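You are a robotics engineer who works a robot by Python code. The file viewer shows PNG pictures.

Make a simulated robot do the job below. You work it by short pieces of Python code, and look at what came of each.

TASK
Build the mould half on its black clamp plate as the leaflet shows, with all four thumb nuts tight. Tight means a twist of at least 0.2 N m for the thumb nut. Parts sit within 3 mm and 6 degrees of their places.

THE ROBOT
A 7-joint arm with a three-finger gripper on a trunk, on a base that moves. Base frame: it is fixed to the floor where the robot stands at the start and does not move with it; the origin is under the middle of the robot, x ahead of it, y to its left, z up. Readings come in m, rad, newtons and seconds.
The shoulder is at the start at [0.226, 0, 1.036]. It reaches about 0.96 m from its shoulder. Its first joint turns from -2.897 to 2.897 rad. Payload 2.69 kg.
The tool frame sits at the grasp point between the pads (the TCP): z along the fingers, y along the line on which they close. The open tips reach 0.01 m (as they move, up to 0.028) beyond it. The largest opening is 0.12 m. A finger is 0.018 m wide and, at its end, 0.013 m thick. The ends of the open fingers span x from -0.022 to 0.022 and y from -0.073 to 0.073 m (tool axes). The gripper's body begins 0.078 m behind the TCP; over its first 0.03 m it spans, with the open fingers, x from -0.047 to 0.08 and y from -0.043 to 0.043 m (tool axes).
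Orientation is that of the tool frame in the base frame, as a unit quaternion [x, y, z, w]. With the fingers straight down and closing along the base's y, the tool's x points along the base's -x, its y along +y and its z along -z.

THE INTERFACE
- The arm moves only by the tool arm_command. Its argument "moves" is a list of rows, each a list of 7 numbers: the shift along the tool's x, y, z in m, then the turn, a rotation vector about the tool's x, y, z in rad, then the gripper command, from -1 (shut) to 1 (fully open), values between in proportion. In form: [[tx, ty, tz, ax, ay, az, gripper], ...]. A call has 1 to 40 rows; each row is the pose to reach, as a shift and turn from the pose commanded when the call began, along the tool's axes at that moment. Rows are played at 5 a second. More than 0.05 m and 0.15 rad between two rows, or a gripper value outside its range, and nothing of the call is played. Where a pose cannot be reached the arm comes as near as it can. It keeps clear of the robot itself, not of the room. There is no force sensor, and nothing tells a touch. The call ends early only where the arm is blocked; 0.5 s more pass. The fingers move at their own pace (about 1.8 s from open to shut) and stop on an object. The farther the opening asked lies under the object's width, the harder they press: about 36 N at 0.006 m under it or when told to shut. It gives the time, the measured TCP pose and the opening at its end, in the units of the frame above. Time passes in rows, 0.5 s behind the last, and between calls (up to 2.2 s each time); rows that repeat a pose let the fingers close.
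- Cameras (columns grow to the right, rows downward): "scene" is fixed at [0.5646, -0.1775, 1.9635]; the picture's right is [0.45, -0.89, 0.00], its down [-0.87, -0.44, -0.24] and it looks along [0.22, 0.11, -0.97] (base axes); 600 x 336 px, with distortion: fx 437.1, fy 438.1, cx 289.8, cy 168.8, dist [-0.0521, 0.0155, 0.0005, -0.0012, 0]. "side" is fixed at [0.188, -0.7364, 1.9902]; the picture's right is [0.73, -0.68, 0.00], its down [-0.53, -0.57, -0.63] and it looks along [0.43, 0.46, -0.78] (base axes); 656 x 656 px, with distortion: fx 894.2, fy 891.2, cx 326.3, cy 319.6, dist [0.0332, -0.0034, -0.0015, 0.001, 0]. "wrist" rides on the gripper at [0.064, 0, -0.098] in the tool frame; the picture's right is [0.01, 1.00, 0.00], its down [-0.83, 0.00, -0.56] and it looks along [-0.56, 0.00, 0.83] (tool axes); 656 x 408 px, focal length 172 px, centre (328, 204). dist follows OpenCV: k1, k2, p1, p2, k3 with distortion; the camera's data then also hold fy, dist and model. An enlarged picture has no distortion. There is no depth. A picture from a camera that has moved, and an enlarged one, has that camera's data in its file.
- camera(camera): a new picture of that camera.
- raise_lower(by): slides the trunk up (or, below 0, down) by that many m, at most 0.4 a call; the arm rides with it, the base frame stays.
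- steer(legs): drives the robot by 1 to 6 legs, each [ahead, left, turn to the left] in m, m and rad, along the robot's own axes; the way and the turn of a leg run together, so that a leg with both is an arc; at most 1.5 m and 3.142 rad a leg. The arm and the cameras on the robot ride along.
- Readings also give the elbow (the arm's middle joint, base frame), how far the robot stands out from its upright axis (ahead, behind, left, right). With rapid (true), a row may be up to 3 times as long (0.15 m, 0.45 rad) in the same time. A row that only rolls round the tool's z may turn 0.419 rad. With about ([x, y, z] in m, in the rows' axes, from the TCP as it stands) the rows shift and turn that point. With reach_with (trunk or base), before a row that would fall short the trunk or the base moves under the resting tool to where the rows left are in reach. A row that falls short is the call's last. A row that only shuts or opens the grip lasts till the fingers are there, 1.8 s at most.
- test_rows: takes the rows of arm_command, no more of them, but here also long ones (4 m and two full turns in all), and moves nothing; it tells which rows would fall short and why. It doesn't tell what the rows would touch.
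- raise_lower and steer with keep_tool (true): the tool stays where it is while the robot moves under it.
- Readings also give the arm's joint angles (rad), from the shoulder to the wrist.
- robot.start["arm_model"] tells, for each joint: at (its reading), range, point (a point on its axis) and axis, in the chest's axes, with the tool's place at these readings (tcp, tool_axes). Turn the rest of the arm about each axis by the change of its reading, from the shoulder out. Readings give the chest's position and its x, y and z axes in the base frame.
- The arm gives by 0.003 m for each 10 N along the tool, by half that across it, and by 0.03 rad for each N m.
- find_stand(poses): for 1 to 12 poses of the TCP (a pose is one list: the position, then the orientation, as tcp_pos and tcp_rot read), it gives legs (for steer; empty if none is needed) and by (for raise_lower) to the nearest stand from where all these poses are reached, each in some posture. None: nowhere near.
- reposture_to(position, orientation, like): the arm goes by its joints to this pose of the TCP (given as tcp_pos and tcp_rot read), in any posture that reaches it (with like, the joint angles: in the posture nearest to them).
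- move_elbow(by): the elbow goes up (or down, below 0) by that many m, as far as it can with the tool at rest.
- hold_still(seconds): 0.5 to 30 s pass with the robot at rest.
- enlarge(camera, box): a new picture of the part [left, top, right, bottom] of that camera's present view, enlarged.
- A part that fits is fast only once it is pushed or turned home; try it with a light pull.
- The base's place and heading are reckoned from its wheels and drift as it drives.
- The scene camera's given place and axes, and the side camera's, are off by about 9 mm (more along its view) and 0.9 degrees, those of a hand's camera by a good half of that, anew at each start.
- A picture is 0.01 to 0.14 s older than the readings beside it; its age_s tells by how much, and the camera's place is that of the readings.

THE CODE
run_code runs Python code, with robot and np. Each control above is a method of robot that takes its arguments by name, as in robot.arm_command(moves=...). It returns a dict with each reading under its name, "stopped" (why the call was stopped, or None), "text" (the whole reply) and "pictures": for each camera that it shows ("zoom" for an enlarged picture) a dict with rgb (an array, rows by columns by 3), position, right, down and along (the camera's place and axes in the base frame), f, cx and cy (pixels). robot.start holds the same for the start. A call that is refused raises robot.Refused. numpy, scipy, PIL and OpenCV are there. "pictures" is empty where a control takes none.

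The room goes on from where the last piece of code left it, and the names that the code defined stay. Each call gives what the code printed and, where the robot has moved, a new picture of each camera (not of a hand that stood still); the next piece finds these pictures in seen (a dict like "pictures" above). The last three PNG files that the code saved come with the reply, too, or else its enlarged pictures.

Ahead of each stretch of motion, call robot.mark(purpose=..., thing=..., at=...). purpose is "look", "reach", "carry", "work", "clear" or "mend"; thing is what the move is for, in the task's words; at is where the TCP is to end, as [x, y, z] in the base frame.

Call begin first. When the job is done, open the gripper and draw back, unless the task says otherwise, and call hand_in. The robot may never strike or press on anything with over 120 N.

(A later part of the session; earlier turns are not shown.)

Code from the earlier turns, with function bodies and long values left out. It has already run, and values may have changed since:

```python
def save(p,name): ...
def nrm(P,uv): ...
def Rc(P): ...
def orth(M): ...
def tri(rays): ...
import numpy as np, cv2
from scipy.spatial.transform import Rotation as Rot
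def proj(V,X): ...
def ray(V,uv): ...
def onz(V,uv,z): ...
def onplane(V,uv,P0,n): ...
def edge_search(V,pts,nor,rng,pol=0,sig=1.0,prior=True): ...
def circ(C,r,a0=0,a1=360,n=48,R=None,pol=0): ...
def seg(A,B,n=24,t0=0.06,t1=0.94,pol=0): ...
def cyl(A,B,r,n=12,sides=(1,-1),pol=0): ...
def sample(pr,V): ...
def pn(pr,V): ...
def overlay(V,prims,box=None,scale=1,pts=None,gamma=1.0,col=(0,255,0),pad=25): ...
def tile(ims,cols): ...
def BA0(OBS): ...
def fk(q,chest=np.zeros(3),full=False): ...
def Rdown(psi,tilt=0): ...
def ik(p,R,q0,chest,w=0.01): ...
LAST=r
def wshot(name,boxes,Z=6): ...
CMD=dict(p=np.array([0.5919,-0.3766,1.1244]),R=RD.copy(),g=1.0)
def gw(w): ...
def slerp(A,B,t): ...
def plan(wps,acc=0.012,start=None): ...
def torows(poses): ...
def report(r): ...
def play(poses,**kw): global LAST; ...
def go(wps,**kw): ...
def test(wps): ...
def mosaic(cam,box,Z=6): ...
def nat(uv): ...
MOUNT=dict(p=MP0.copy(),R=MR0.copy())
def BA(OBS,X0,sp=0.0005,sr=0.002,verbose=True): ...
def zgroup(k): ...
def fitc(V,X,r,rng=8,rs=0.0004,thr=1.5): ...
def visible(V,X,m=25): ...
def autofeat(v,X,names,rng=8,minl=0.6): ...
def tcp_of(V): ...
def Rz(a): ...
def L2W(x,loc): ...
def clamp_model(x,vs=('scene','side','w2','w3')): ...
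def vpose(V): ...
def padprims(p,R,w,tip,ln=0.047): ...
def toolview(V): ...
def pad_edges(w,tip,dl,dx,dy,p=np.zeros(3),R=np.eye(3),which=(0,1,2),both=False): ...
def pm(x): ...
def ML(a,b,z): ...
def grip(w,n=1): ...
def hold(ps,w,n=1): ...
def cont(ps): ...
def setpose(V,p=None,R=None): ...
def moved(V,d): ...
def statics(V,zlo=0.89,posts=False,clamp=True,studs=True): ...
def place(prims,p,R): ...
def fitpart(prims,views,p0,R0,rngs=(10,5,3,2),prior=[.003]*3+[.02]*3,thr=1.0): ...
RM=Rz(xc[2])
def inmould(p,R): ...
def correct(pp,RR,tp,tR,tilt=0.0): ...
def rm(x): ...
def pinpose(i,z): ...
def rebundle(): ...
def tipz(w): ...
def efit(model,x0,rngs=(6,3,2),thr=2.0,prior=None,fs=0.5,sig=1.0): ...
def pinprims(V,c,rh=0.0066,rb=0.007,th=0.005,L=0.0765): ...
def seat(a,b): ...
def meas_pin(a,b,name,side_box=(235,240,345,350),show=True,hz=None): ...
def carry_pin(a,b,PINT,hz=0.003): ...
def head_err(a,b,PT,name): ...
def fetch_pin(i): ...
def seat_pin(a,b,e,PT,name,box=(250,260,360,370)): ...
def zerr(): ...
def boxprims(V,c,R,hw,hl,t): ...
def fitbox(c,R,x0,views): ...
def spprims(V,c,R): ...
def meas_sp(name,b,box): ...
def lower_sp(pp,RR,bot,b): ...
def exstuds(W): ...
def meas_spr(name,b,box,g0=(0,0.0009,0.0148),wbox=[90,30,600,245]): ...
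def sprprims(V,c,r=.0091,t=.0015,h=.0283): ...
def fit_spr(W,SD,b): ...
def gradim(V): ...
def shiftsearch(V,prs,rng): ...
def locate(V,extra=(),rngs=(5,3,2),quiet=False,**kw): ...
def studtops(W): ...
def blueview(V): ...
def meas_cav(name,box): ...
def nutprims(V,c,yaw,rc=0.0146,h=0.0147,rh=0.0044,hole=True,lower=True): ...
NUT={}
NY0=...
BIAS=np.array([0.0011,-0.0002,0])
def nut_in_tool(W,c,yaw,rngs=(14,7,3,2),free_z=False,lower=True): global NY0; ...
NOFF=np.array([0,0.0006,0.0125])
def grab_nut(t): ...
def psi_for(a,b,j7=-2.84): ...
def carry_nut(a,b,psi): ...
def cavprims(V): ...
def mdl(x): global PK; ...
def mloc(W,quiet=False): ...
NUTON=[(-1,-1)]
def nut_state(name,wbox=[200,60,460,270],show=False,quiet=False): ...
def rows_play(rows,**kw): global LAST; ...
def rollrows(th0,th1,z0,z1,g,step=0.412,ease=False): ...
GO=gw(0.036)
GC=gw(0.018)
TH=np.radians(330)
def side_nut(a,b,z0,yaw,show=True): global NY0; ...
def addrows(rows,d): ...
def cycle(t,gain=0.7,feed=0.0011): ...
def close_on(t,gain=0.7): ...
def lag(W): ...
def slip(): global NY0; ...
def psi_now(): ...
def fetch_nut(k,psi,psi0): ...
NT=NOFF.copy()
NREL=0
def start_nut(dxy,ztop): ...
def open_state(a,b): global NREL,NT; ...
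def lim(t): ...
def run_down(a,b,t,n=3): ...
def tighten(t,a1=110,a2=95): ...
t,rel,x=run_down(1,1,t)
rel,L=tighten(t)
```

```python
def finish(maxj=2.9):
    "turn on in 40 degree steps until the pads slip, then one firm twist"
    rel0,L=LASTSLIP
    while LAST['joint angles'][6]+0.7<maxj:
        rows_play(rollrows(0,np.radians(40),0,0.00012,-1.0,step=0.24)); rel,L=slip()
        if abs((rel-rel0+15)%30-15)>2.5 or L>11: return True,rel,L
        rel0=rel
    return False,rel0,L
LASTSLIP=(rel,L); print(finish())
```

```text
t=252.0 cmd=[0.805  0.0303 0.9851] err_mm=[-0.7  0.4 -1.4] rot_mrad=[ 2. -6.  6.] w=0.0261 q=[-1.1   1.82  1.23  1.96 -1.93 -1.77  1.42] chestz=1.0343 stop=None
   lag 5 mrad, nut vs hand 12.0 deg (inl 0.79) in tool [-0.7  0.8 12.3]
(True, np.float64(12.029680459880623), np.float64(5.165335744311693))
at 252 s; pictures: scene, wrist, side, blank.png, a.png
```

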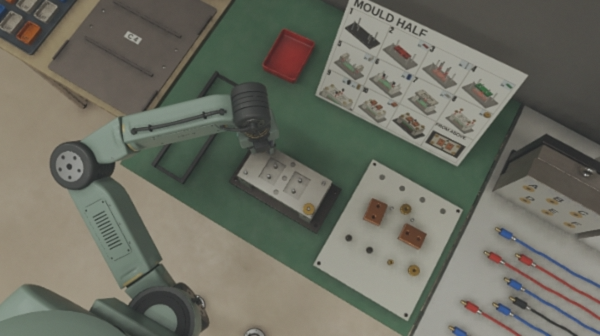

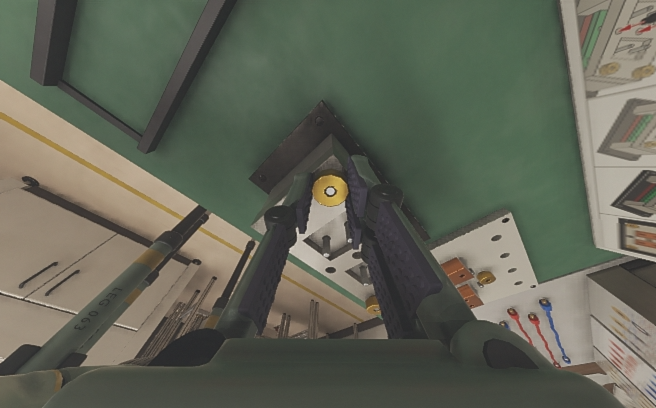

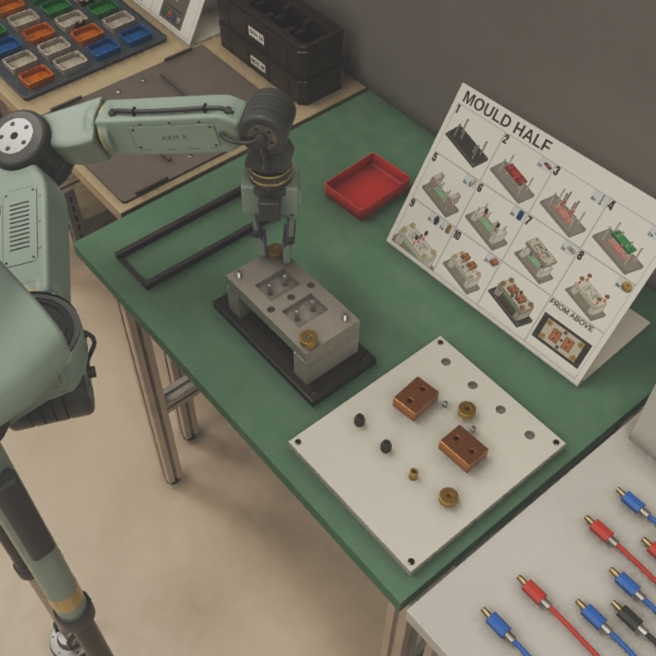

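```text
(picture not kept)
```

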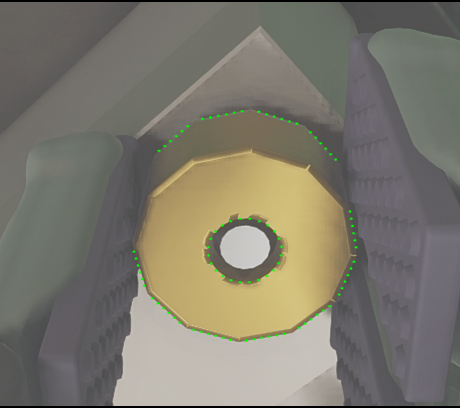

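```python
for a_ in (10,10):
    rows_play(rollrows(0,np.radians(a_),0,0,-1.0,step=0.1)); rel,L=slip()
W=wshot('tmp',[130,40,530,290]); mloc(W)
```

```text
t=252.8 cmd=[0.805  0.0303 0.9851] err_mm=[-0.7  0.3 -1.4] rot_mrad=[-6.  0.  9.] w=0.0261 q=[-1.11  1.85  1.26  1.96 -1.96 -1.74  1.61] chestz=1.0359 stop=None
   lag 9 mrad, nut vs hand -8.2 deg (inl 0.78) in tool [-0.4  0.9 12.2]
t=253.5 cmd=[0.8051 0.0304 0.9851] err_mm=[-0.9 -0.2 -1.4] rot_mrad=[-1. -6.  7.] w=0.0256 q=[-1.1   1.82  1.24  1.96 -1.93 -1.77  1.77] chestz=1.036 stop=None
   lag 7 mrad, nut vs hand 1.4 deg (inl 0.83) in tool [-0.2  0.7 12.2]
locate: holes 0/1 vs reading [0.7 0.1 1.5 3.4 0.3 3.1] vs cmd [-1.2 -0.5  0.7] [ 3.3 -5.9 10.1] rms 0.41 n 172 inl 0.39
at 253 s; pictures: scene, wrist, side, a.png, blank.png
```

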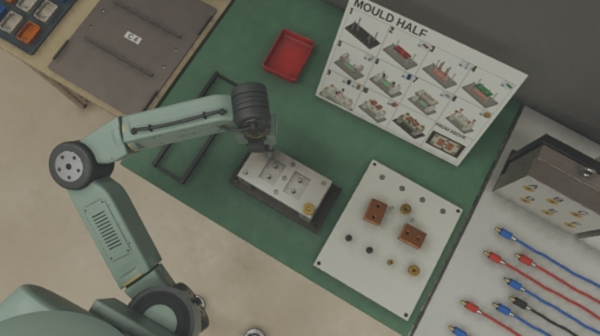

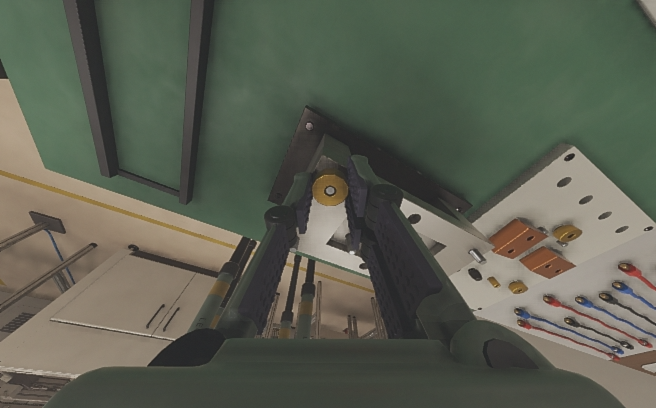

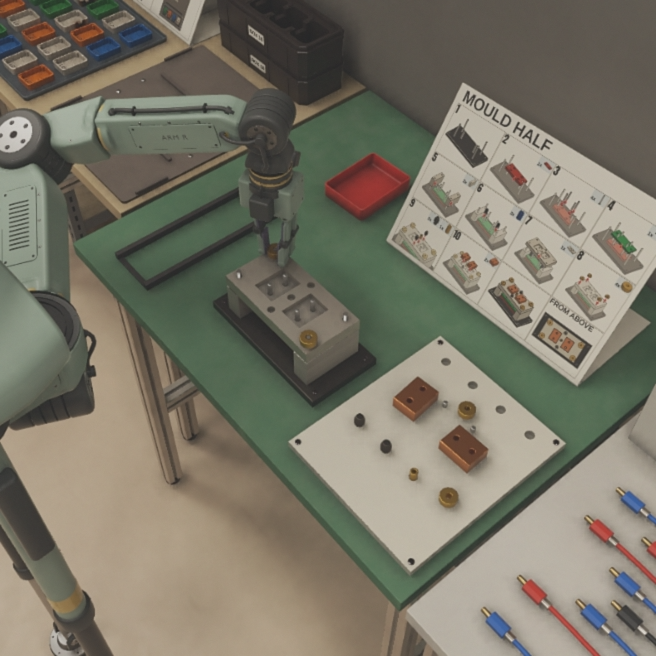

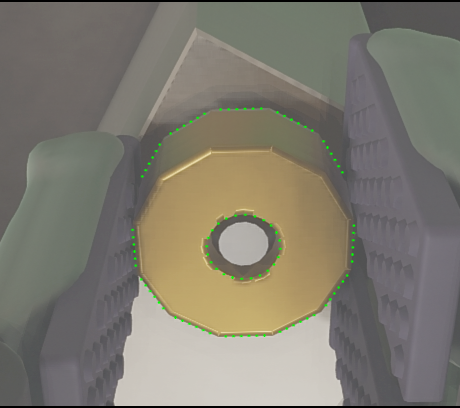

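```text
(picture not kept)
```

```python
rows_play(rollrows(0,np.radians(47),0,0,-1.0,step=0.415)); rel,L=slip()
```

```text
t=254.4 cmd=[0.8055 0.0304 0.9851] err_mm=[-1.1  0.1 -1.4] rot_mrad=[-2. -2.  6.] w=0.026 q=[-1.1   1.84  1.25  1.96 -1.94 -1.75  2.6 ] chestz=1.0356 stop=None
   lag 7 mrad, nut vs hand -14.9 deg (inl 0.86) in tool [ 0.1  0.9 12.2]
at 254 s; pictures: scene, wrist, side, blank.png, a.png
```

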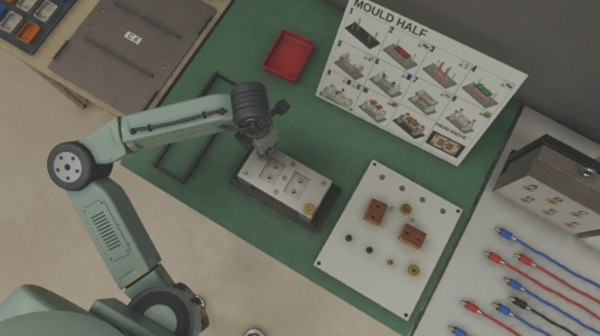

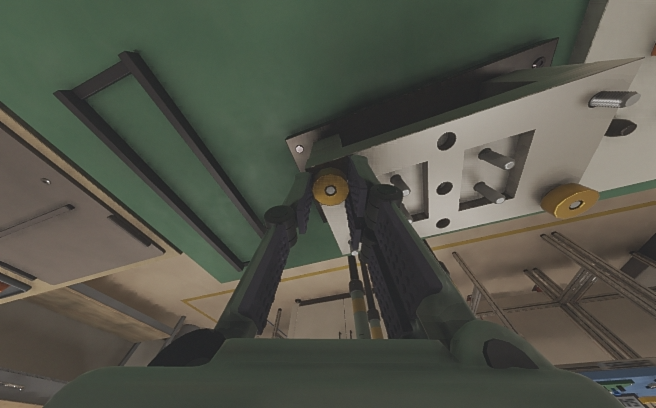

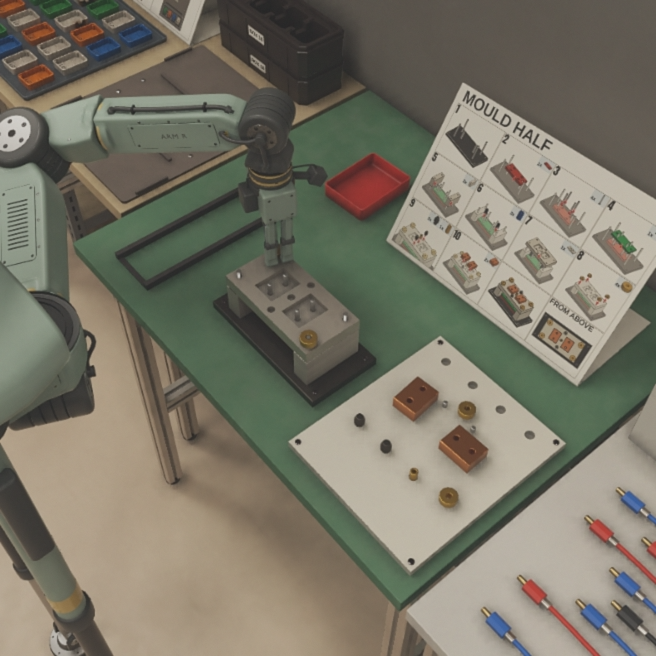

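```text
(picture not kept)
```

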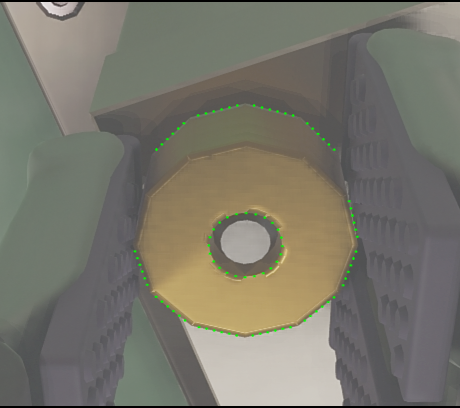

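```python
def yaw_by_vision():
    W=wshot('tmp',[130,40,620,290]); mloc(W); p_,R_=vpose(W); return Rot.from_matrix(R_@CMD['R'].T).as_rotvec()[2]*1000
y1=yaw_by_vision()
robot.mark(purpose='clear',thing='thumb nut',at=[*CMD['p'][:2],1.02])
rows_play([[0,0,0,0,0,0,gw(0.038)]])
y2=yaw_by_vision(); print('spring-back mrad',y1-y2,'-> N m',(y1-y2)/30)
```

```text
locate: holes 3/4 vs reading [ 1.3 -0.3  1.1 -0.3 -0.7  1.3] vs cmd [-1.1 -0.2  0.8] [-2.6 -3.8  7.9] rms 0.44 n 261 inl 0.62
t=255.1 cmd=[0.8055 0.0304 0.9851] err_mm=[-1.2  0.2 -1.4] rot_mrad=[-2. -2.  6.] w=0.0378 q=[-1.1   1.83  1.25  1.96 -1.94 -1.75  2.6 ] chestz=1.0357 stop=None
locate: holes 2/3 vs reading [ 1.3 -0.3  1.1 -0.3 -0.9  0.4] vs cmd [-1.2 -0.   0.7] [-2.7 -4.   6.7] rms 0.44 n 267 inl 0.64
spring-back mrad 1.179086800453221 -> N m 0.0393028933484407
at 255 s; pictures: scene, wrist, side, blank.png
```

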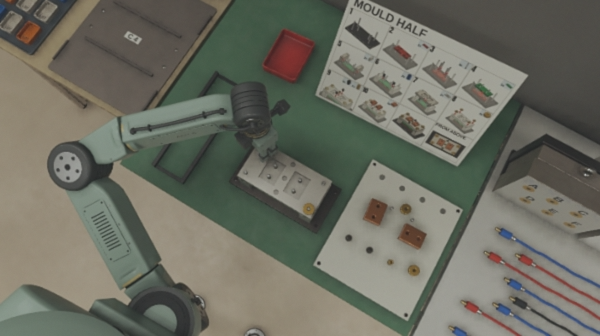

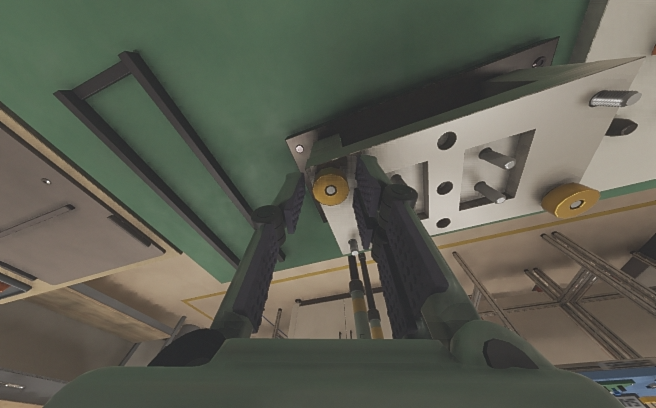

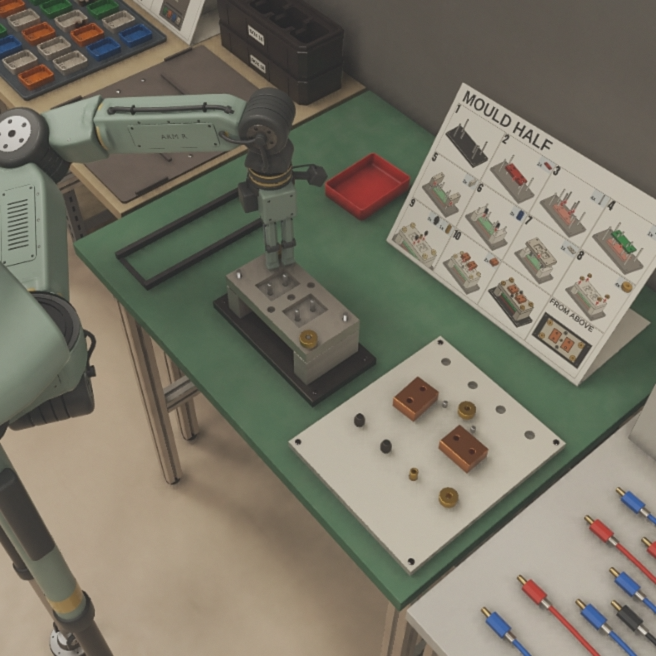

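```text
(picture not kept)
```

```python
robot.mark(purpose='work',thing='thumb nut',at=[*(CMD['p']+[0,0,0.008])])
def pullstate():
    W=wshot('tmp',[130,40,620,290]); mloc(W); p_,R_=vpose(W); print('   true z',round(p_[2]*1000,2),'cmd',round(CMD['p'][2]*1000,2),'t',LAST['clock']); return p_[2]
z0=pullstate()
rows_play([[0,0,0,0,0,0,-1.0]]+[[0,0,-0.002*(i+1),0,0,0,-1.0] for i in range(4)])
z1=pullstate(); print('hand rose %.2f of 8 mm'%((z1-z0)*1000))
```

```text
locate: holes 2/3 vs reading [ 1.3 -0.3  1.1 -0.3 -0.8  0.3] vs cmd [-1.2 -0.   0.7] [-2.7 -3.9  6.6] rms 0.44 n 269 inl 0.64
   true z 985.76 cmd 985.06 t 255.1
t=257.0 cmd=[0.8055 0.0304 0.9931] err_mm=[-1.1  0.1 -9.4] rot_mrad=[-4.  1.  4.] w=0.0258 q=[-1.1   1.83  1.24  1.96 -1.94 -1.76  2.6 ] chestz=1.0353 stop=None
locate: holes 3/4 vs reading [ 0.5 -1.   1.6  0.3 -1.2  2. ] vs cmd [-1.1 -0.1 -7.3] [-2.6 -0.7  5.5] rms 0.41 n 265 inl 0.63
   true z 985.76 cmd 993.06 t 257.0
hand rose 0.00 of 8 mm
at 257 s; pictures: scene, wrist, side, blank.png
```

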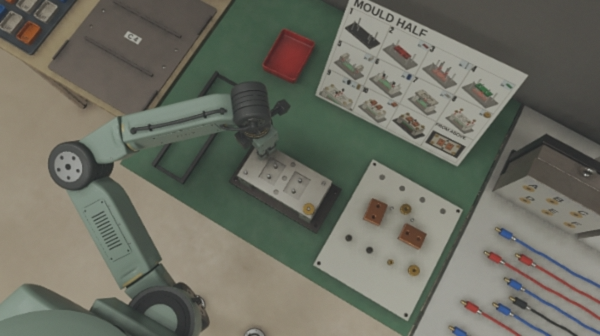

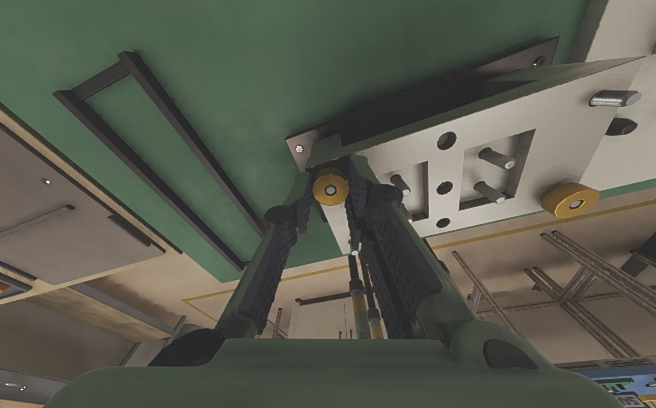

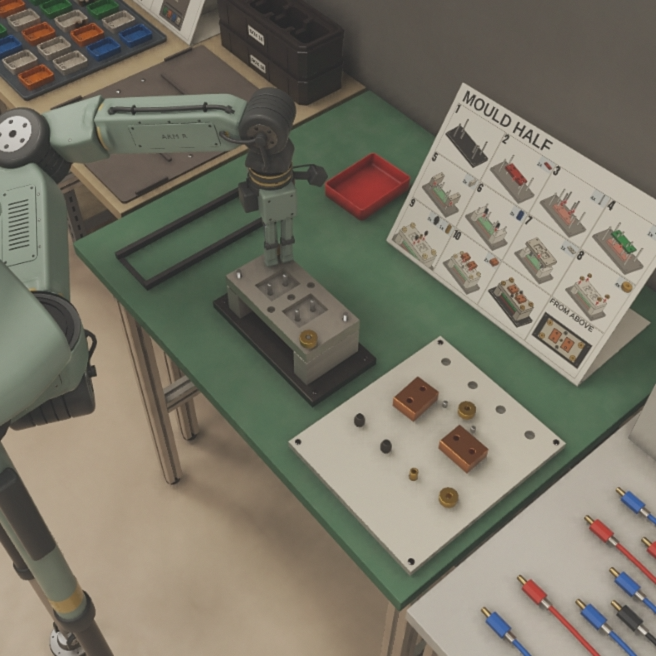

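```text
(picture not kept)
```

```python
rows_play([[0,0,0.004,0,0,0,-1.0],[0,0,0.007,0,0,0,-1.0]])
psi0=psi_now()-360 if psi_now()>100 else psi_now(); print(psi0)
t,rel=fetch_nut('nut4',-54.7,psi0)
assert np.abs(t[:2]).max()<0.003 and abs(rel)<3
grab_nut(t); carry_nut(1,-1,psi_for(1,-1)); NUTON.append((1,-1))
def hover_state(a,b):
    global NT,NREL
    NT=NOFF.copy(); NREL=0; t,rel,x,p_,R_=nut_state('w41',wbox=[130,40,530,290],show=True)
    tt=t+(t-MOUNT['p'])*((0.0128-t[2])/(t[2]-MOUNT['p'][2])); c=p_+R_@tt; e=ML(a*.0359-.0004,b*.0859-.0002,0)-c
    print('nut in tool',tt*1000,'to go',(e[:2]*1000).round(2),'top',c[2]); return e[:2],c[2]
dxy,ztop=hover_state(1,-1)
```

```text
t=257.6 cmd=[0.8055 0.0304 0.9861] err_mm=[-1.1  0.1 -2.3] rot_mrad=[-2. -2.  6.] w=0.0258 q=[-1.1   1.83  1.24  1.96 -1.94 -1.76  2.6 ] chestz=1.0362 stop=None
-202.57654803856144
t=263.5 cmd=[ 0.7198 -0.4294  0.9072] err_mm=[-1.6  0.8 -0.5] rot_mrad=[ 2. -1.  1.] w=0.0403 q=[ 0.09  1.83  1.56  1.59 -1.83 -1.58 -0.73] chestz=1.0364 stop=None
nut in tool [-1.17 -0.06 13.47] flat vs hand -0.1 deg inl 0.92
t=264.8 cmd=[ 0.7199 -0.4307  0.9062] err_mm=[-0.4 -0.2 -0. ] rot_mrad=[ 2. -1.  1.] w=0.0259 q=[ 0.1   1.83  1.56  1.58 -1.83 -1.58 -0.73] chestz=1.0364 stop=None
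t=270.2 cmd=[ 0.7966 -0.1424  1.0025] err_mm=[-2.4  0.2  0.6] rot_mrad=[ 1. -1.  4.] w=0.0259 q=[-0.71  2.    1.33  1.89 -2.05 -1.65 -2.8 ] chestz=1.0365 stop=None
locate: holes 0/1 vs reading [ 1.4 -1.5  0.9 -1.8 -3.4  1.6] vs cmd [-1.4 -0.7  1.5] [-1.  -3.9  5.8] rms 0.40 n 162 inl 0.41
nut in tool [ 0.67  0.54 13.64] flat vs hand 0.8 deg inl 0.81
nut [ 35.82 -87.54 990.38]
nut in tool [ 1.1447  0.5277 12.8   ] to go [-0.24  1.93] top 0.9912175700270359
at 270 s; pictures: scene, wrist, side, blank.png, a.png
```

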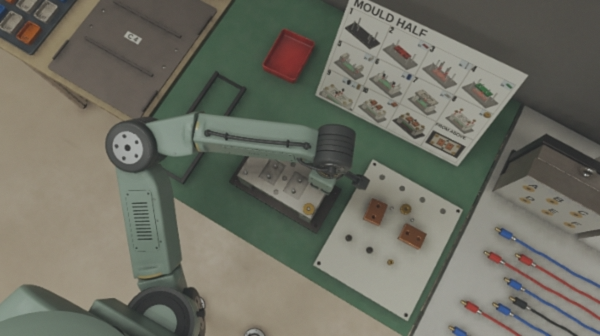

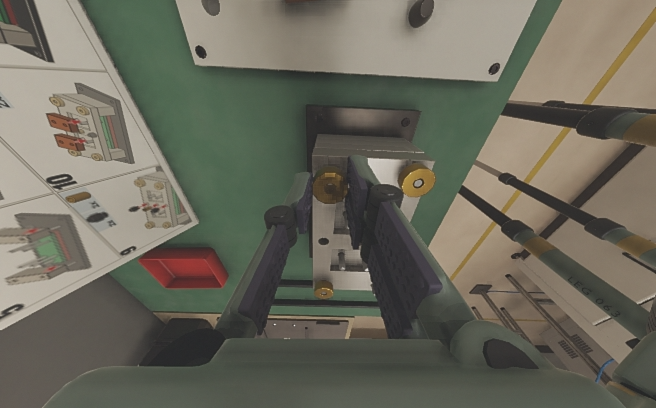

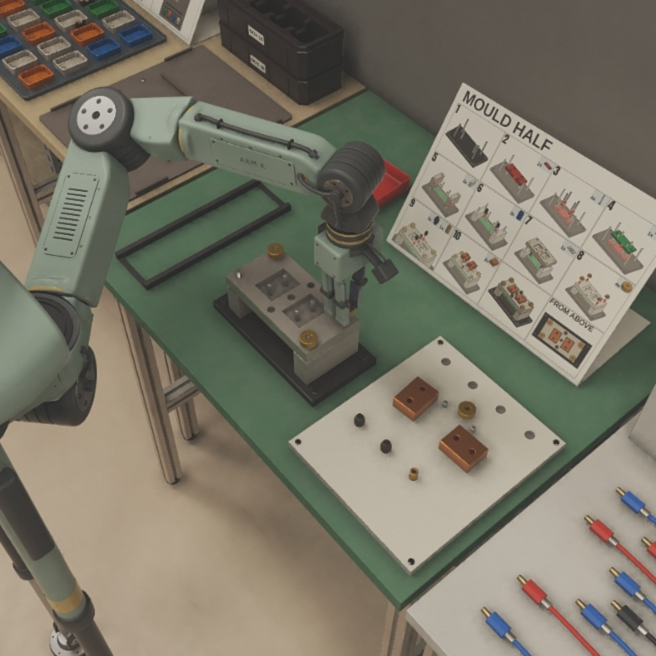

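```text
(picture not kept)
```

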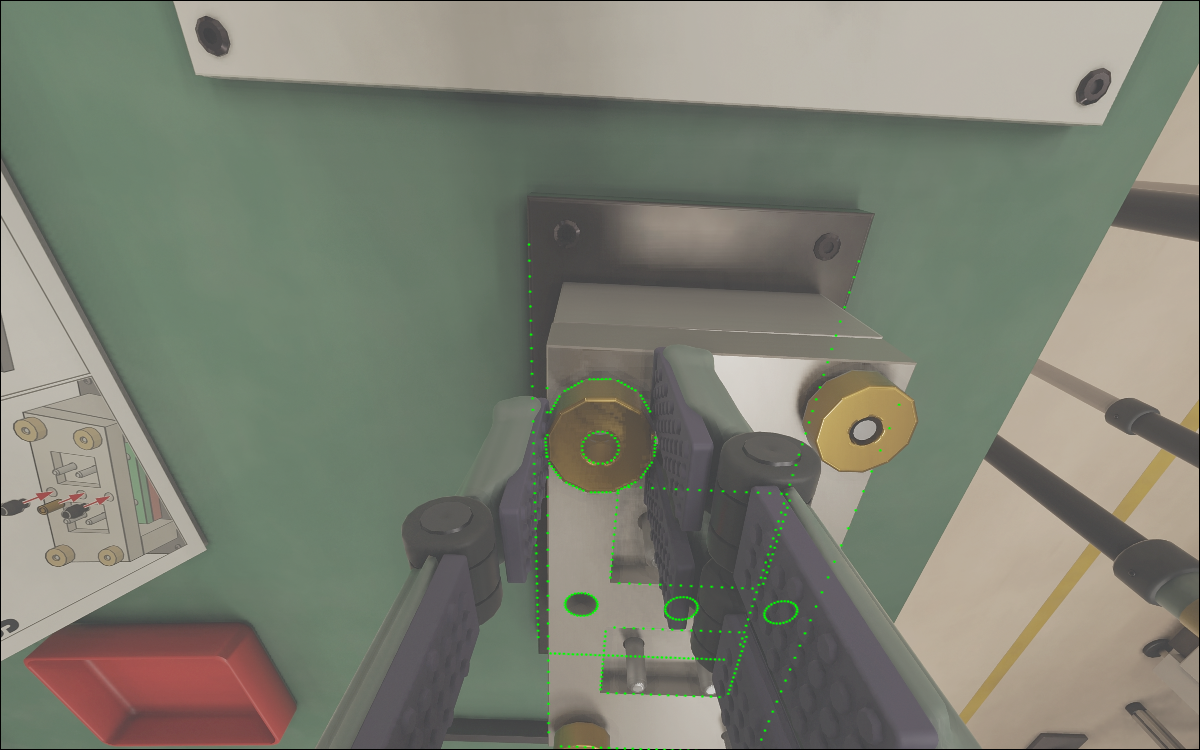

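```python
def start_nut(dxy,ztop,zt=0.0128):
    cp=CMD['p']+[dxy[0],dxy[1],0]; dz=ztop-0.978+0.0013
    go([dict(p=cp+[0,0,-0.001],v=0.001,blend=0),dict(p=cp+[0,0,-dz],v=0.0025)])
    W=wshot('tmp',[130,40,530,290]); mloc(W); p_,R_=vpose(W); z=(p_+R_@[0,0,zt])[2]; print('nut top on thread %.2f'%(z*1000))
    assert 0.9768<z<0.9794
    robot.mark(purpose='work',thing='thumb nut',at=[*CMD['p']])
    rows=rollrows(0,TH,0,0.0010,GC); e=rows[-1]
    rows+=[[e[0],e[1],e[2]-.0012,0,0,TH,GC],[e[0],e[1],e[2]-.0012,0,0,TH,GO]]+rollrows(TH,0,-.0002,-.0002,GO)
    rows_play(rows)
start_nut([-0.0002,0.0013],0.9903,0.0135)
t,rel,x=open_state(1,-1); assert x[2]<0.9776
t,rel,x=run_down(1,-1,t); assert x[2]<0.9742
def tighten(t,a1=205):
    d,rows=close_on(lim(t)); rows[-1][6]=-1.0
    rows+=addrows(rollrows(0,np.radians(a1),0,0.0004,-1.0,step=0.4),d)
    rows_play(rows); return slip()
rel0=rel; rel,L=tighten(t,195); print('start rel',rel0)
```

```text
t=271.9 cmd=[ 0.7964 -0.1411  0.9889] err_mm=[-1.4 -0.7  2.6] rot_mrad=[-0. -3.  2.] w=0.0259 q=[-0.72  1.98  1.34  1.91 -2.04 -1.63 -2.81] chestz=1.0367 stop=None
locate: holes 0/1 vs reading [ 1.2 -1.1  0.8 -0.8 -2.7  1.7] vs cmd [-1.4 -1.1  3.8] [-1.7 -4.7  4.6] rms 0.41 n 157 inl 0.40
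nut top on thread 979.19
t=278.7 cmd=[ 0.7964 -0.1411  0.9891] err_mm=[-1.5 -1.2 -1.7] rot_mrad=[ 3. -0.  2.] w=0.0362 q=[-0.71  2.    1.36  1.91 -2.04 -1.62 -2.8 ] chestz=1.0365 stop=None
nut in tool [ 0.02  0.9  11.85] flat vs hand -1.4 deg inl 0.92
nut [ 35.64 -86.19 977.11]
t=286.4 cmd=[ 0.7962 -0.1411  0.9886] err_mm=[-1.7  0.1  0.4] rot_mrad=[0. 0. 4.] w=0.0362 q=[-0.72  1.98  1.35  1.91 -2.03 -1.63 -2.81] chestz=1.0379 stop=None
nut in tool [ 0.93  0.1  13.45] flat vs hand -1.4 deg inl 0.93
nut [ 35.58 -86.08 976.05]
t=293.7 cmd=[ 0.7965 -0.1418  0.9868] err_mm=[-1.3 -1.2 -0.3] rot_mrad=[0. 0. 4.] w=0.0362 q=[-0.72  1.99  1.36  1.91 -2.04 -1.62 -2.81] chestz=1.0352 stop=None
nut in tool [ 0.4   0.27 13.07] flat vs hand -1.0 deg inl 0.95
nut [ 35.64 -86.14 975.02]
t=302.0 cmd=[ 0.7968 -0.1421  0.9852] err_mm=[-1.  -0.2 -0.2] rot_mrad=[0. 6. 6.] w=0.0362 q=[-0.71  2.    1.37  1.91 -2.04 -1.61 -2.81] chestz=1.0372 stop=None
nut in tool [-0.22  0.92 12.31] flat vs hand -1.1 deg inl 0.92
nut [ 35.59 -86.09 973.61]
t=305.3 cmd=[ 0.7956 -0.1418  0.985 ] err_mm=[-2.2 -0.  -0.7] rot_mrad=[ 3. -0. 10.] w=0.0263 q=[-0.68  1.84  1.27  1.92 -1.93 -1.75  0.52] chestz=1.0386 stop=None
   lag 10 mrad, nut vs hand -13.1 deg (inl 0.93) in tool [-0.1  0.9 11.9]
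start rel -1.1060847233243347
at 305 s; pictures: scene, wrist, side, blank.png, a.png
```

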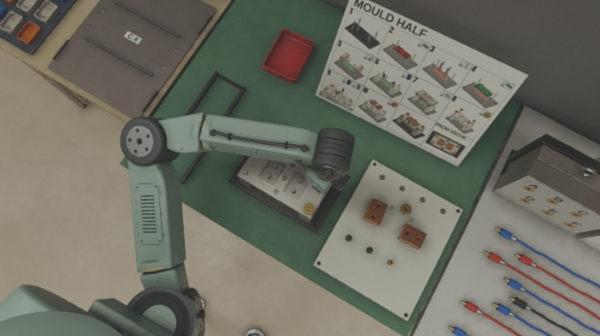

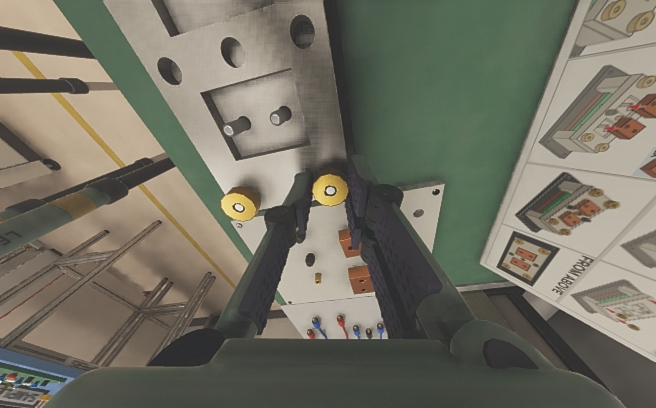

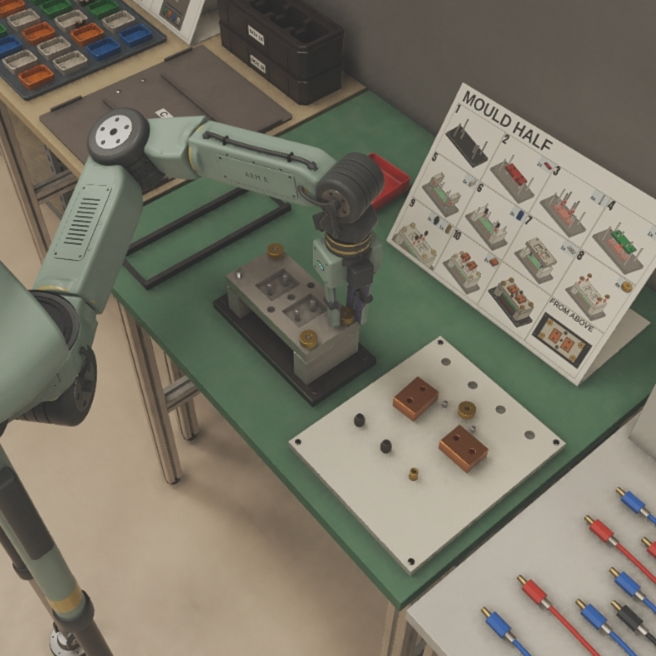

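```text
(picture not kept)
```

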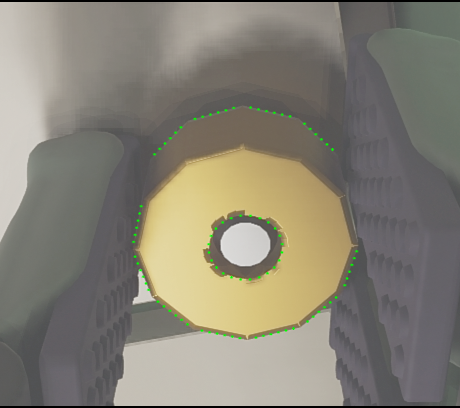

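```python
psi0=psi_now(); print(psi0)
t,rel=fetch_nut('nut1',-84.2,psi0)
assert np.abs(t[:2]).max()<0.003 and abs(rel)<3
grab_nut(t); carry_nut(-1,1,psi_for(-1,1)-90); NUTON.append((-1,1))
dxy,ztop=hover_state(-1,1)
```

```text
-105.93452091998087
t=309.1 cmd=[ 0.8473 -0.3507  0.9076] err_mm=[ 0.1  0.5 -1. ] rot_mrad=[-2.  4. -1.] w=0.0396 q=[-0.08  1.82  1.58  1.42 -1.82 -1.6   0.12] chestz=1.0351 stop=None
nut in tool [-0.42  0.74 13.57] flat vs hand -0.1 deg inl 0.62
t=310.4 cmd=[ 0.8475 -0.3511  0.9065] err_mm=[-0.7  0.1 -1.5] rot_mrad=[-2.  4. -1.] w=0.0255 q=[-0.08  1.82  1.58  1.42 -1.82 -1.6   0.12] chestz=1.035 stop=None
t=314.8 cmd=[0.7339 0.0325 1.0025] err_mm=[-0.5  0.8 -1.7] rot_mrad=[-2. -2. -3.] w=0.0255 q=[-1.26  1.87  1.13  2.15 -2.07 -1.74 -1.24] chestz=1.0381 stop=None
locate: holes 3/3 vs reading [-0.3 -1.8  0.7  0.8  0.5  2.6] vs cmd [-1.8 -0.6 -0.1] [-1.9 -1.5  1.2] rms 0.36 n 234 inl 0.59
nut in tool [-0.61  0.66 14.  ] flat vs hand -0.1 deg inl 0.81
nut [-35.93  85.32 988.37]
nut in tool [ 0.0759  0.6456 12.8   ] to go [0.32 0.57] top 0.9895767556211734
at 315 s; pictures: scene, wrist, side, blank.png, a.png
```

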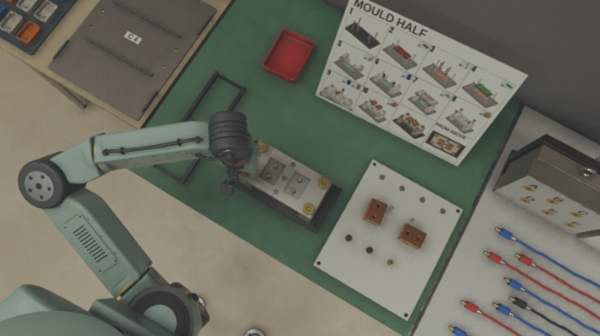

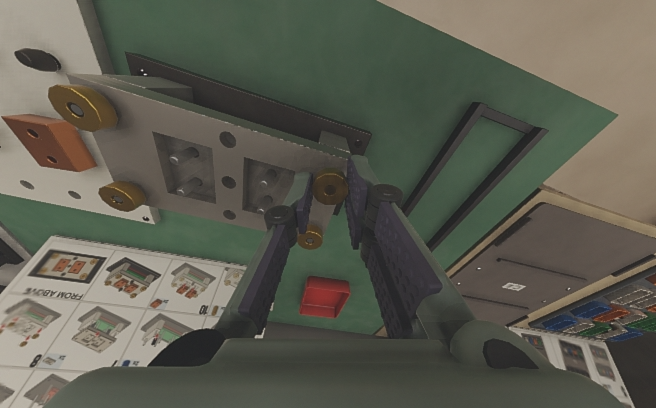

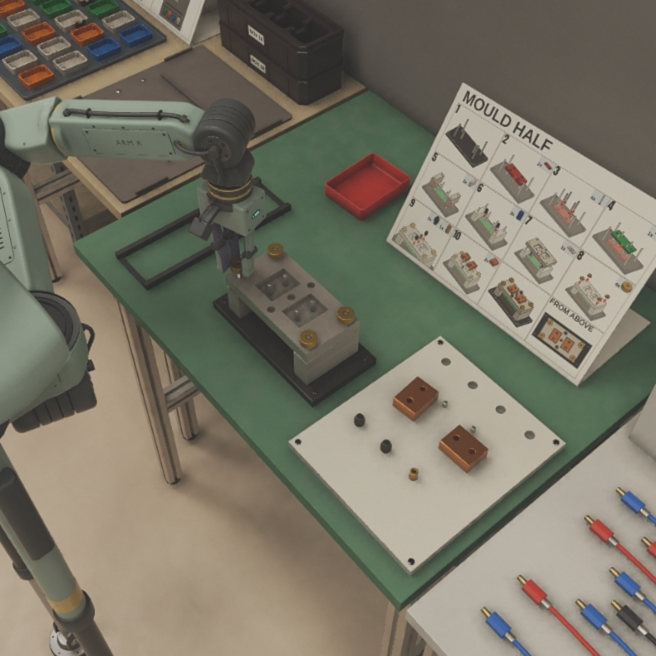

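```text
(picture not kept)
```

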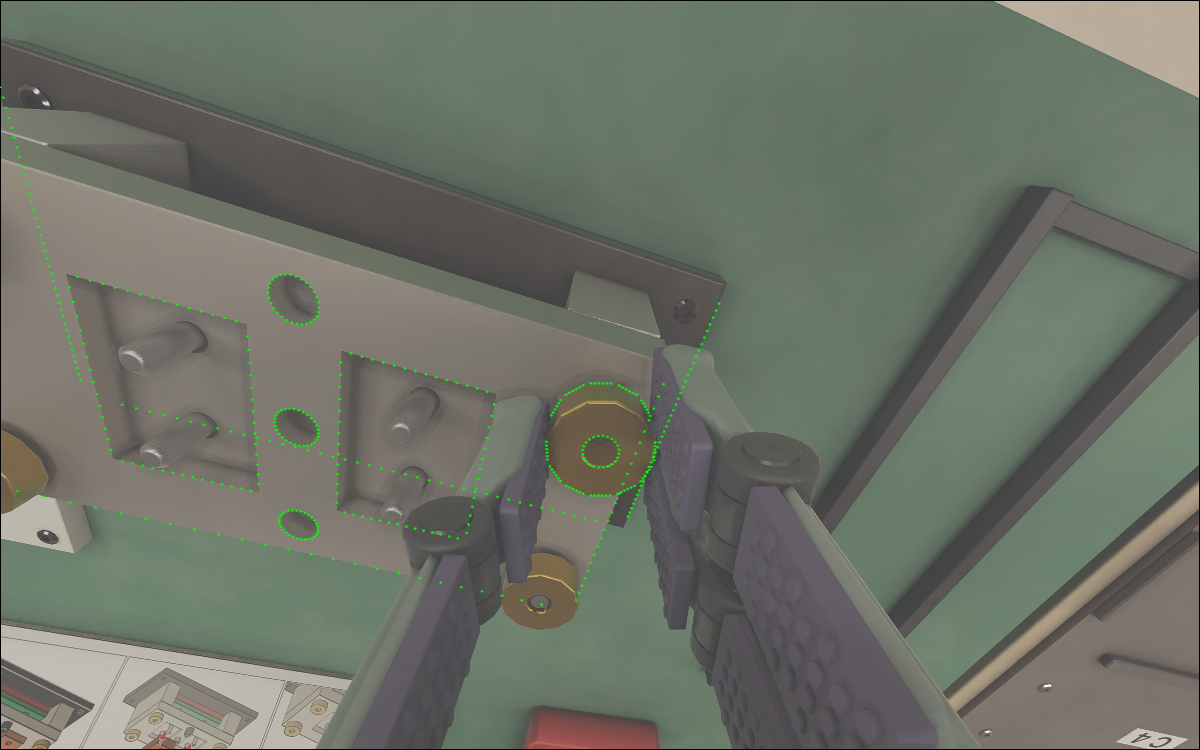

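```python
cp=CMD['p']+[0.0,0.0004,0]; dz=0.9892-0.978+0.0015
go([dict(p=cp+[0,0,-0.001],v=0.001,blend=0),dict(p=cp+[0,0,-dz],v=0.0025)])
W=wshot('tmp',[130,40,530,290]); mloc(W); p_,R_=vpose(W); z=(p_+R_@[0,0,.0133])[2]; print('nut top on thread %.2f'%(z*1000))
assert 0.9768<z<0.9794
robot.mark(purpose='work',thing='thumb nut',at=[*CMD['p']])
T1=np.radians(240); rows=rollrows(0,T1,0,0.0008,GC); e=rows[-1]
rows+=[[e[0],e[1],e[2]-.0011,0,0,T1,GC],[e[0],e[1],e[2]-.0011,0,0,T1,GO]]+rollrows(T1,T1-TH,-.0003,-.0003,GO)
rows_play(rows)
t,rel,x=open_state(-1,1); assert x[2]<0.978
t,rel,x=run_down(-1,1,t); assert x[2]<0.9746
rel0=rel; rel,L=tighten(t,285); print('start rel',rel0)
```

```text
t=316.4 cmd=[0.7339 0.0329 0.9898] err_mm=[-2.3  0.4  1. ] rot_mrad=[-2. -2. -3.] w=0.0255 q=[-1.26  1.86  1.16  2.17 -2.05 -1.73 -1.25] chestz=1.0382 stop=None
locate: holes 3/3 vs reading [ 0.4 -1.4  0.5  2.4 -0.1  3.8] vs cmd [-1.8 -0.5  2. ] [ 0.8 -1.   2.7] rms 0.36 n 243 inl 0.62
nut top on thread 978.52
t=322.4 cmd=[0.7343 0.0335 0.9901] err_mm=[-2.6 -0.7 -1.4] rot_mrad=[1. 2. 6.] w=0.0363 q=[-1.31  1.97  1.2   2.17 -2.1  -1.63 -2.76] chestz=1.0363 stop=None
nut in tool [-0.47  0.41 12.84] flat vs hand -0.0 deg inl 0.76
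nut [-38.31  87.44 977.21]
t=330.3 cmd=[0.7343 0.0338 0.9887] err_mm=[-2.3  0.3 -0.3] rot_mrad=[0. 0. 6.] w=0.0363 q=[-1.31  1.96  1.2   2.17 -2.1  -1.63 -2.77] chestz=1.0362 stop=None
nut in tool [ 0.2   1.14 13.36] flat vs hand -0.3 deg inl 0.79
nut [-38.22  85.69 976.53]
t=338.0 cmd=[0.734  0.0336 0.9869] err_mm=[-2.4  0.1 -1.1] rot_mrad=[3. 0. 3.] w=0.0363 q=[-1.3   1.96  1.21  2.18 -2.09 -1.63 -2.77] chestz=1.0356 stop=None
nut in tool [-0.38  0.52 12.9 ] flat vs hand -0.1 deg inl 0.60
nut [-39.32  85.91 974.57]
t=345.9 cmd=[0.734  0.0339 0.9854] err_mm=[-1.9 -1.3 -1.4] rot_mrad=[3. 0. 7.] w=0.0357 q=[-1.3   1.95  1.2   2.18 -2.09 -1.63 -2.78] chestz=1.0336 stop=None
nut in tool [-0.45  0.22 12.88] flat vs hand -0.2 deg inl 0.57
nut [-36.58  86.12 972.55]
t=350.0 cmd=[0.7337 0.0346 0.9846] err_mm=[ 2.9 -1.6 -2.6] rot_mrad=[ -0. -10.   6.] w=0.0268 q=[-1.25  1.83  1.16  2.18 -2.02 -1.74  2.14] chestz=1.0331 stop=None
   lag 5 mrad, nut vs hand 11.9 deg (inl 0.46) in tool [-3.   0.1 12.7]
start rel -0.2176632275162671
at 350 s; pictures: scene, wrist, side, blank.png, a.png
```

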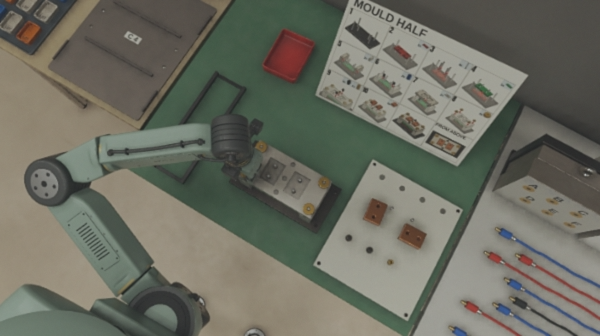

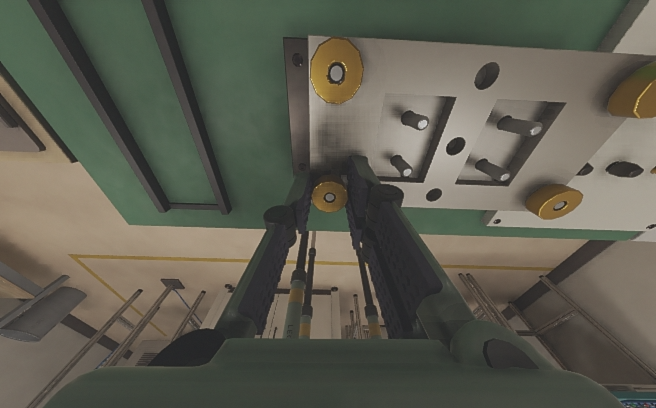

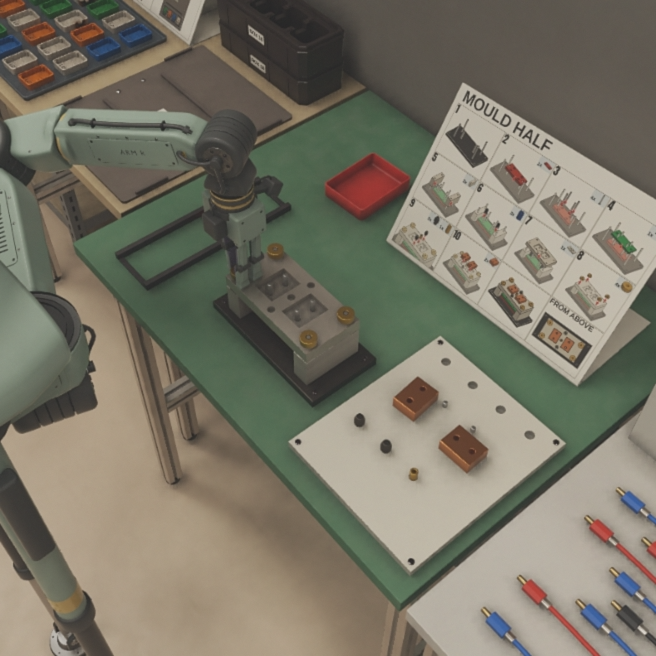

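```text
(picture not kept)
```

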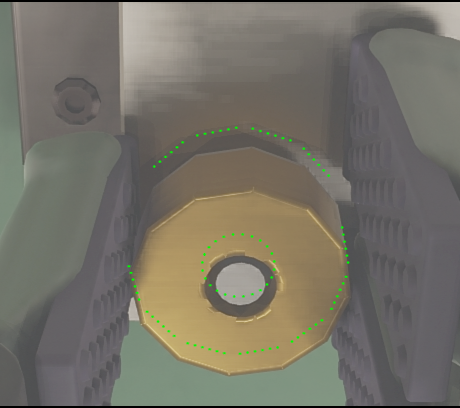

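```python
robot.mark(purpose='work',thing='thumb nut',at=[*CMD['p']])
rows_play([[0,0,0,0,0,0,gw(0.04)]]+rollrows(0,-np.radians(72),0,0,gw(0.04)))
def nut_abs(a,b):
    global NY0
    W=wshot('tmp',[130,20,620,290]); mloc(W); p_,R_=vpose(W); c=ML(a*.0359-.0003,b*.0859-.0001,.9729); best=None
    for y0 in np.radians([0,10,20]):
        NY0=y0
        s=shiftsearch(W,place(nutprims(W,c,NY0,.0136,.0108),c,np.eye(3)),24); c1=onz(W,proj(W,c)+s[0],c[2]) if s is not None else c
        mdl=lambda x:[(W,q) for q in place(nutprims(W,c,x[3],.0136,.0108),x[:3],np.eye(3))]
        x,I=efit(mdl,[*c1,NY0],rngs=(5,3,2),thr=0.8,prior=[.002,.002,.0003,.1])
        if best is None or I['inl']>best[0]: best=(I['inl'],x,[q for _,q in mdl(x)])
    inl,x,pr=best; psi=np.arctan2(-R_[1,0],-R_[0,0]); t=R_.T@(x[:3]-p_); rel=(np.degrees(x[3]-psi)+15)%30-15
    print('nut',inmould(x[:3],RM)[0],'abs angle %.1f'%(np.degrees(x[3])%30),'rel %.1f'%rel,'inl %.2f'%inl,'in tool',(t*1000).round(1)); save(overlay(W,pr,pad=90,gamma=.6),'a.png'); return t,rel,np.degrees(x[3])%30
t,rel,ang0=nut_abs(-1,1)
```

```text
t=351.9 cmd=[0.7332 0.0343 0.9846] err_mm=[-2.9 -0.7 -0.7] rot_mrad=[-1.  4.  4.] w=0.0406 q=[-1.3   1.93  1.2   2.18 -2.08 -1.64  0.93] chestz=1.0363 stop=None
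locate: holes 2/2 vs reading [ 0.4  0.   1.2  3.1 -2.1  2.2] vs cmd [-2.9 -1.   0.3] [4.7 1.4 5.7] rms 0.36 n 141 inl 0.34
nut [-36.42  85.59 973.3 ] abs angle 7.5 rel -3.5 inl 0.83 in tool [ 0.2  1.8 11.5]
at 352 s; pictures: scene, wrist, side, blank.png, a.png
```

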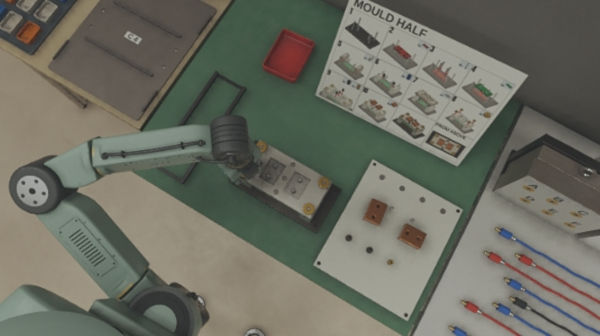

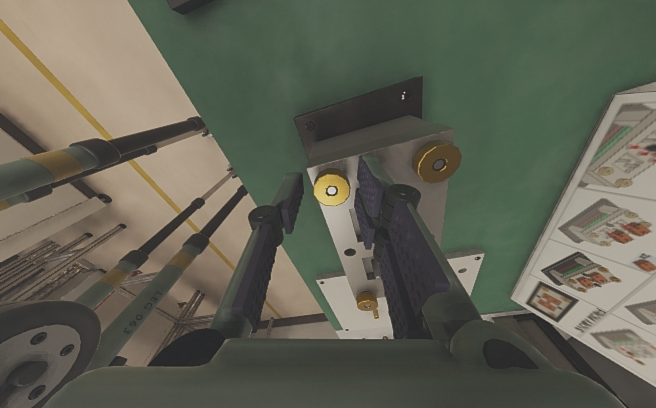

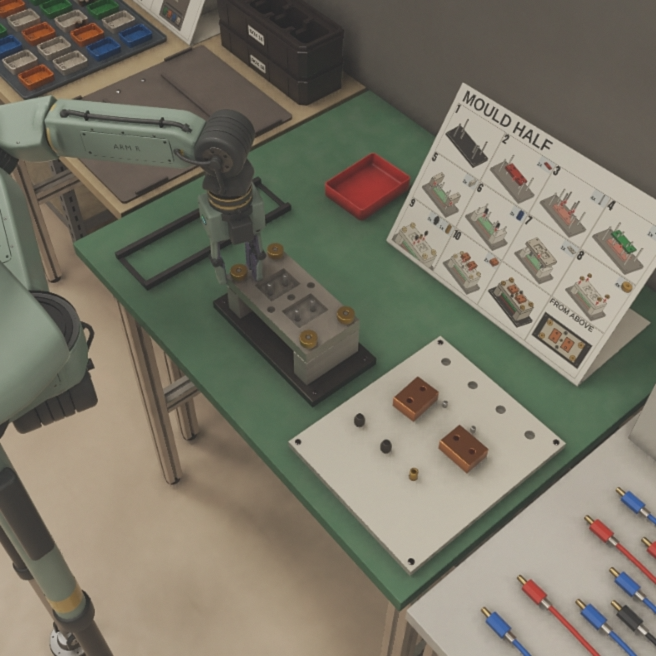

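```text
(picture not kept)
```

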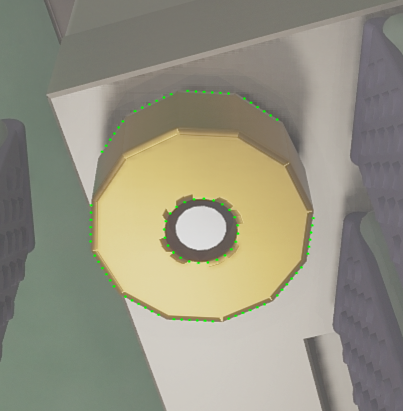

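```python
d,rows=close_on(t); rows[-1][6]=-1.0
rows_play(rows+addrows(rollrows(0,np.radians(47),0,0,-1.0,step=0.415),d))
t,rel,ang1=nut_abs(-1,1); print('nut turned on by',(ang0-ang1+8)%30-8)
```

```text
t=353.6 cmd=[0.7343 0.0345 0.9855] err_mm=[-2.9  0.1 -1.2] rot_mrad=[ 3. -5.  9.] w=0.0259 q=[-1.26  1.85  1.16  2.18 -2.04 -1.73  1.71] chestz=1.0343 stop=None
locate: holes 3/3 vs reading [ 1.2 -0.1  1.2 -0.2  2.5  1.4] vs cmd [-2.5 -0.7 -0.1] [ 3.  -1.8 10. ] rms 0.38 n 290 inl 0.57
nut [-36.5   85.49 972.88] abs angle 6.7 rel 12.5 inl 0.73 in tool [-0.2  0.9 12.5]
nut turned on by 0.742583625252319
at 354 s; pictures: scene, wrist, side, blank.png, a.png
```

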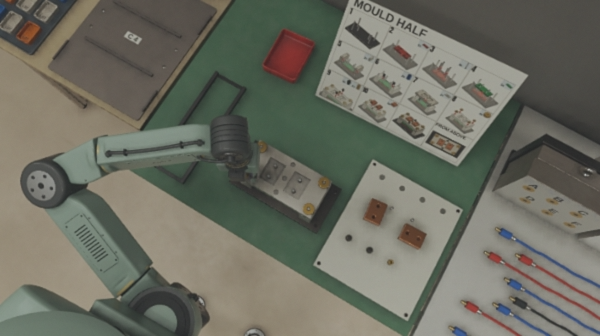

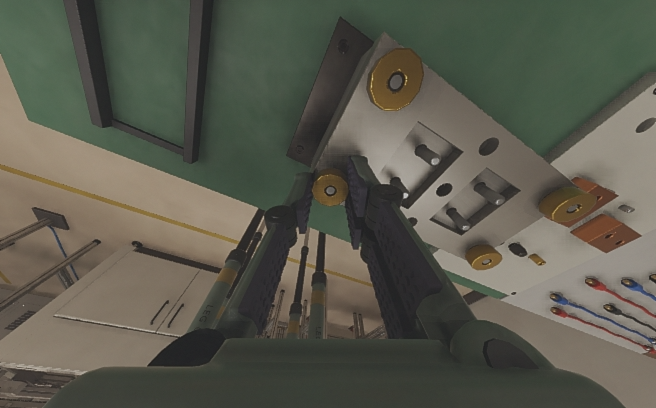

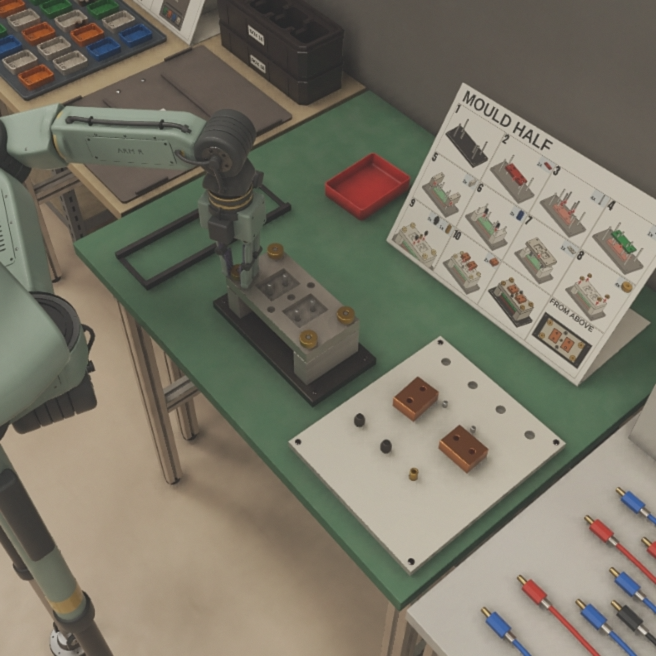

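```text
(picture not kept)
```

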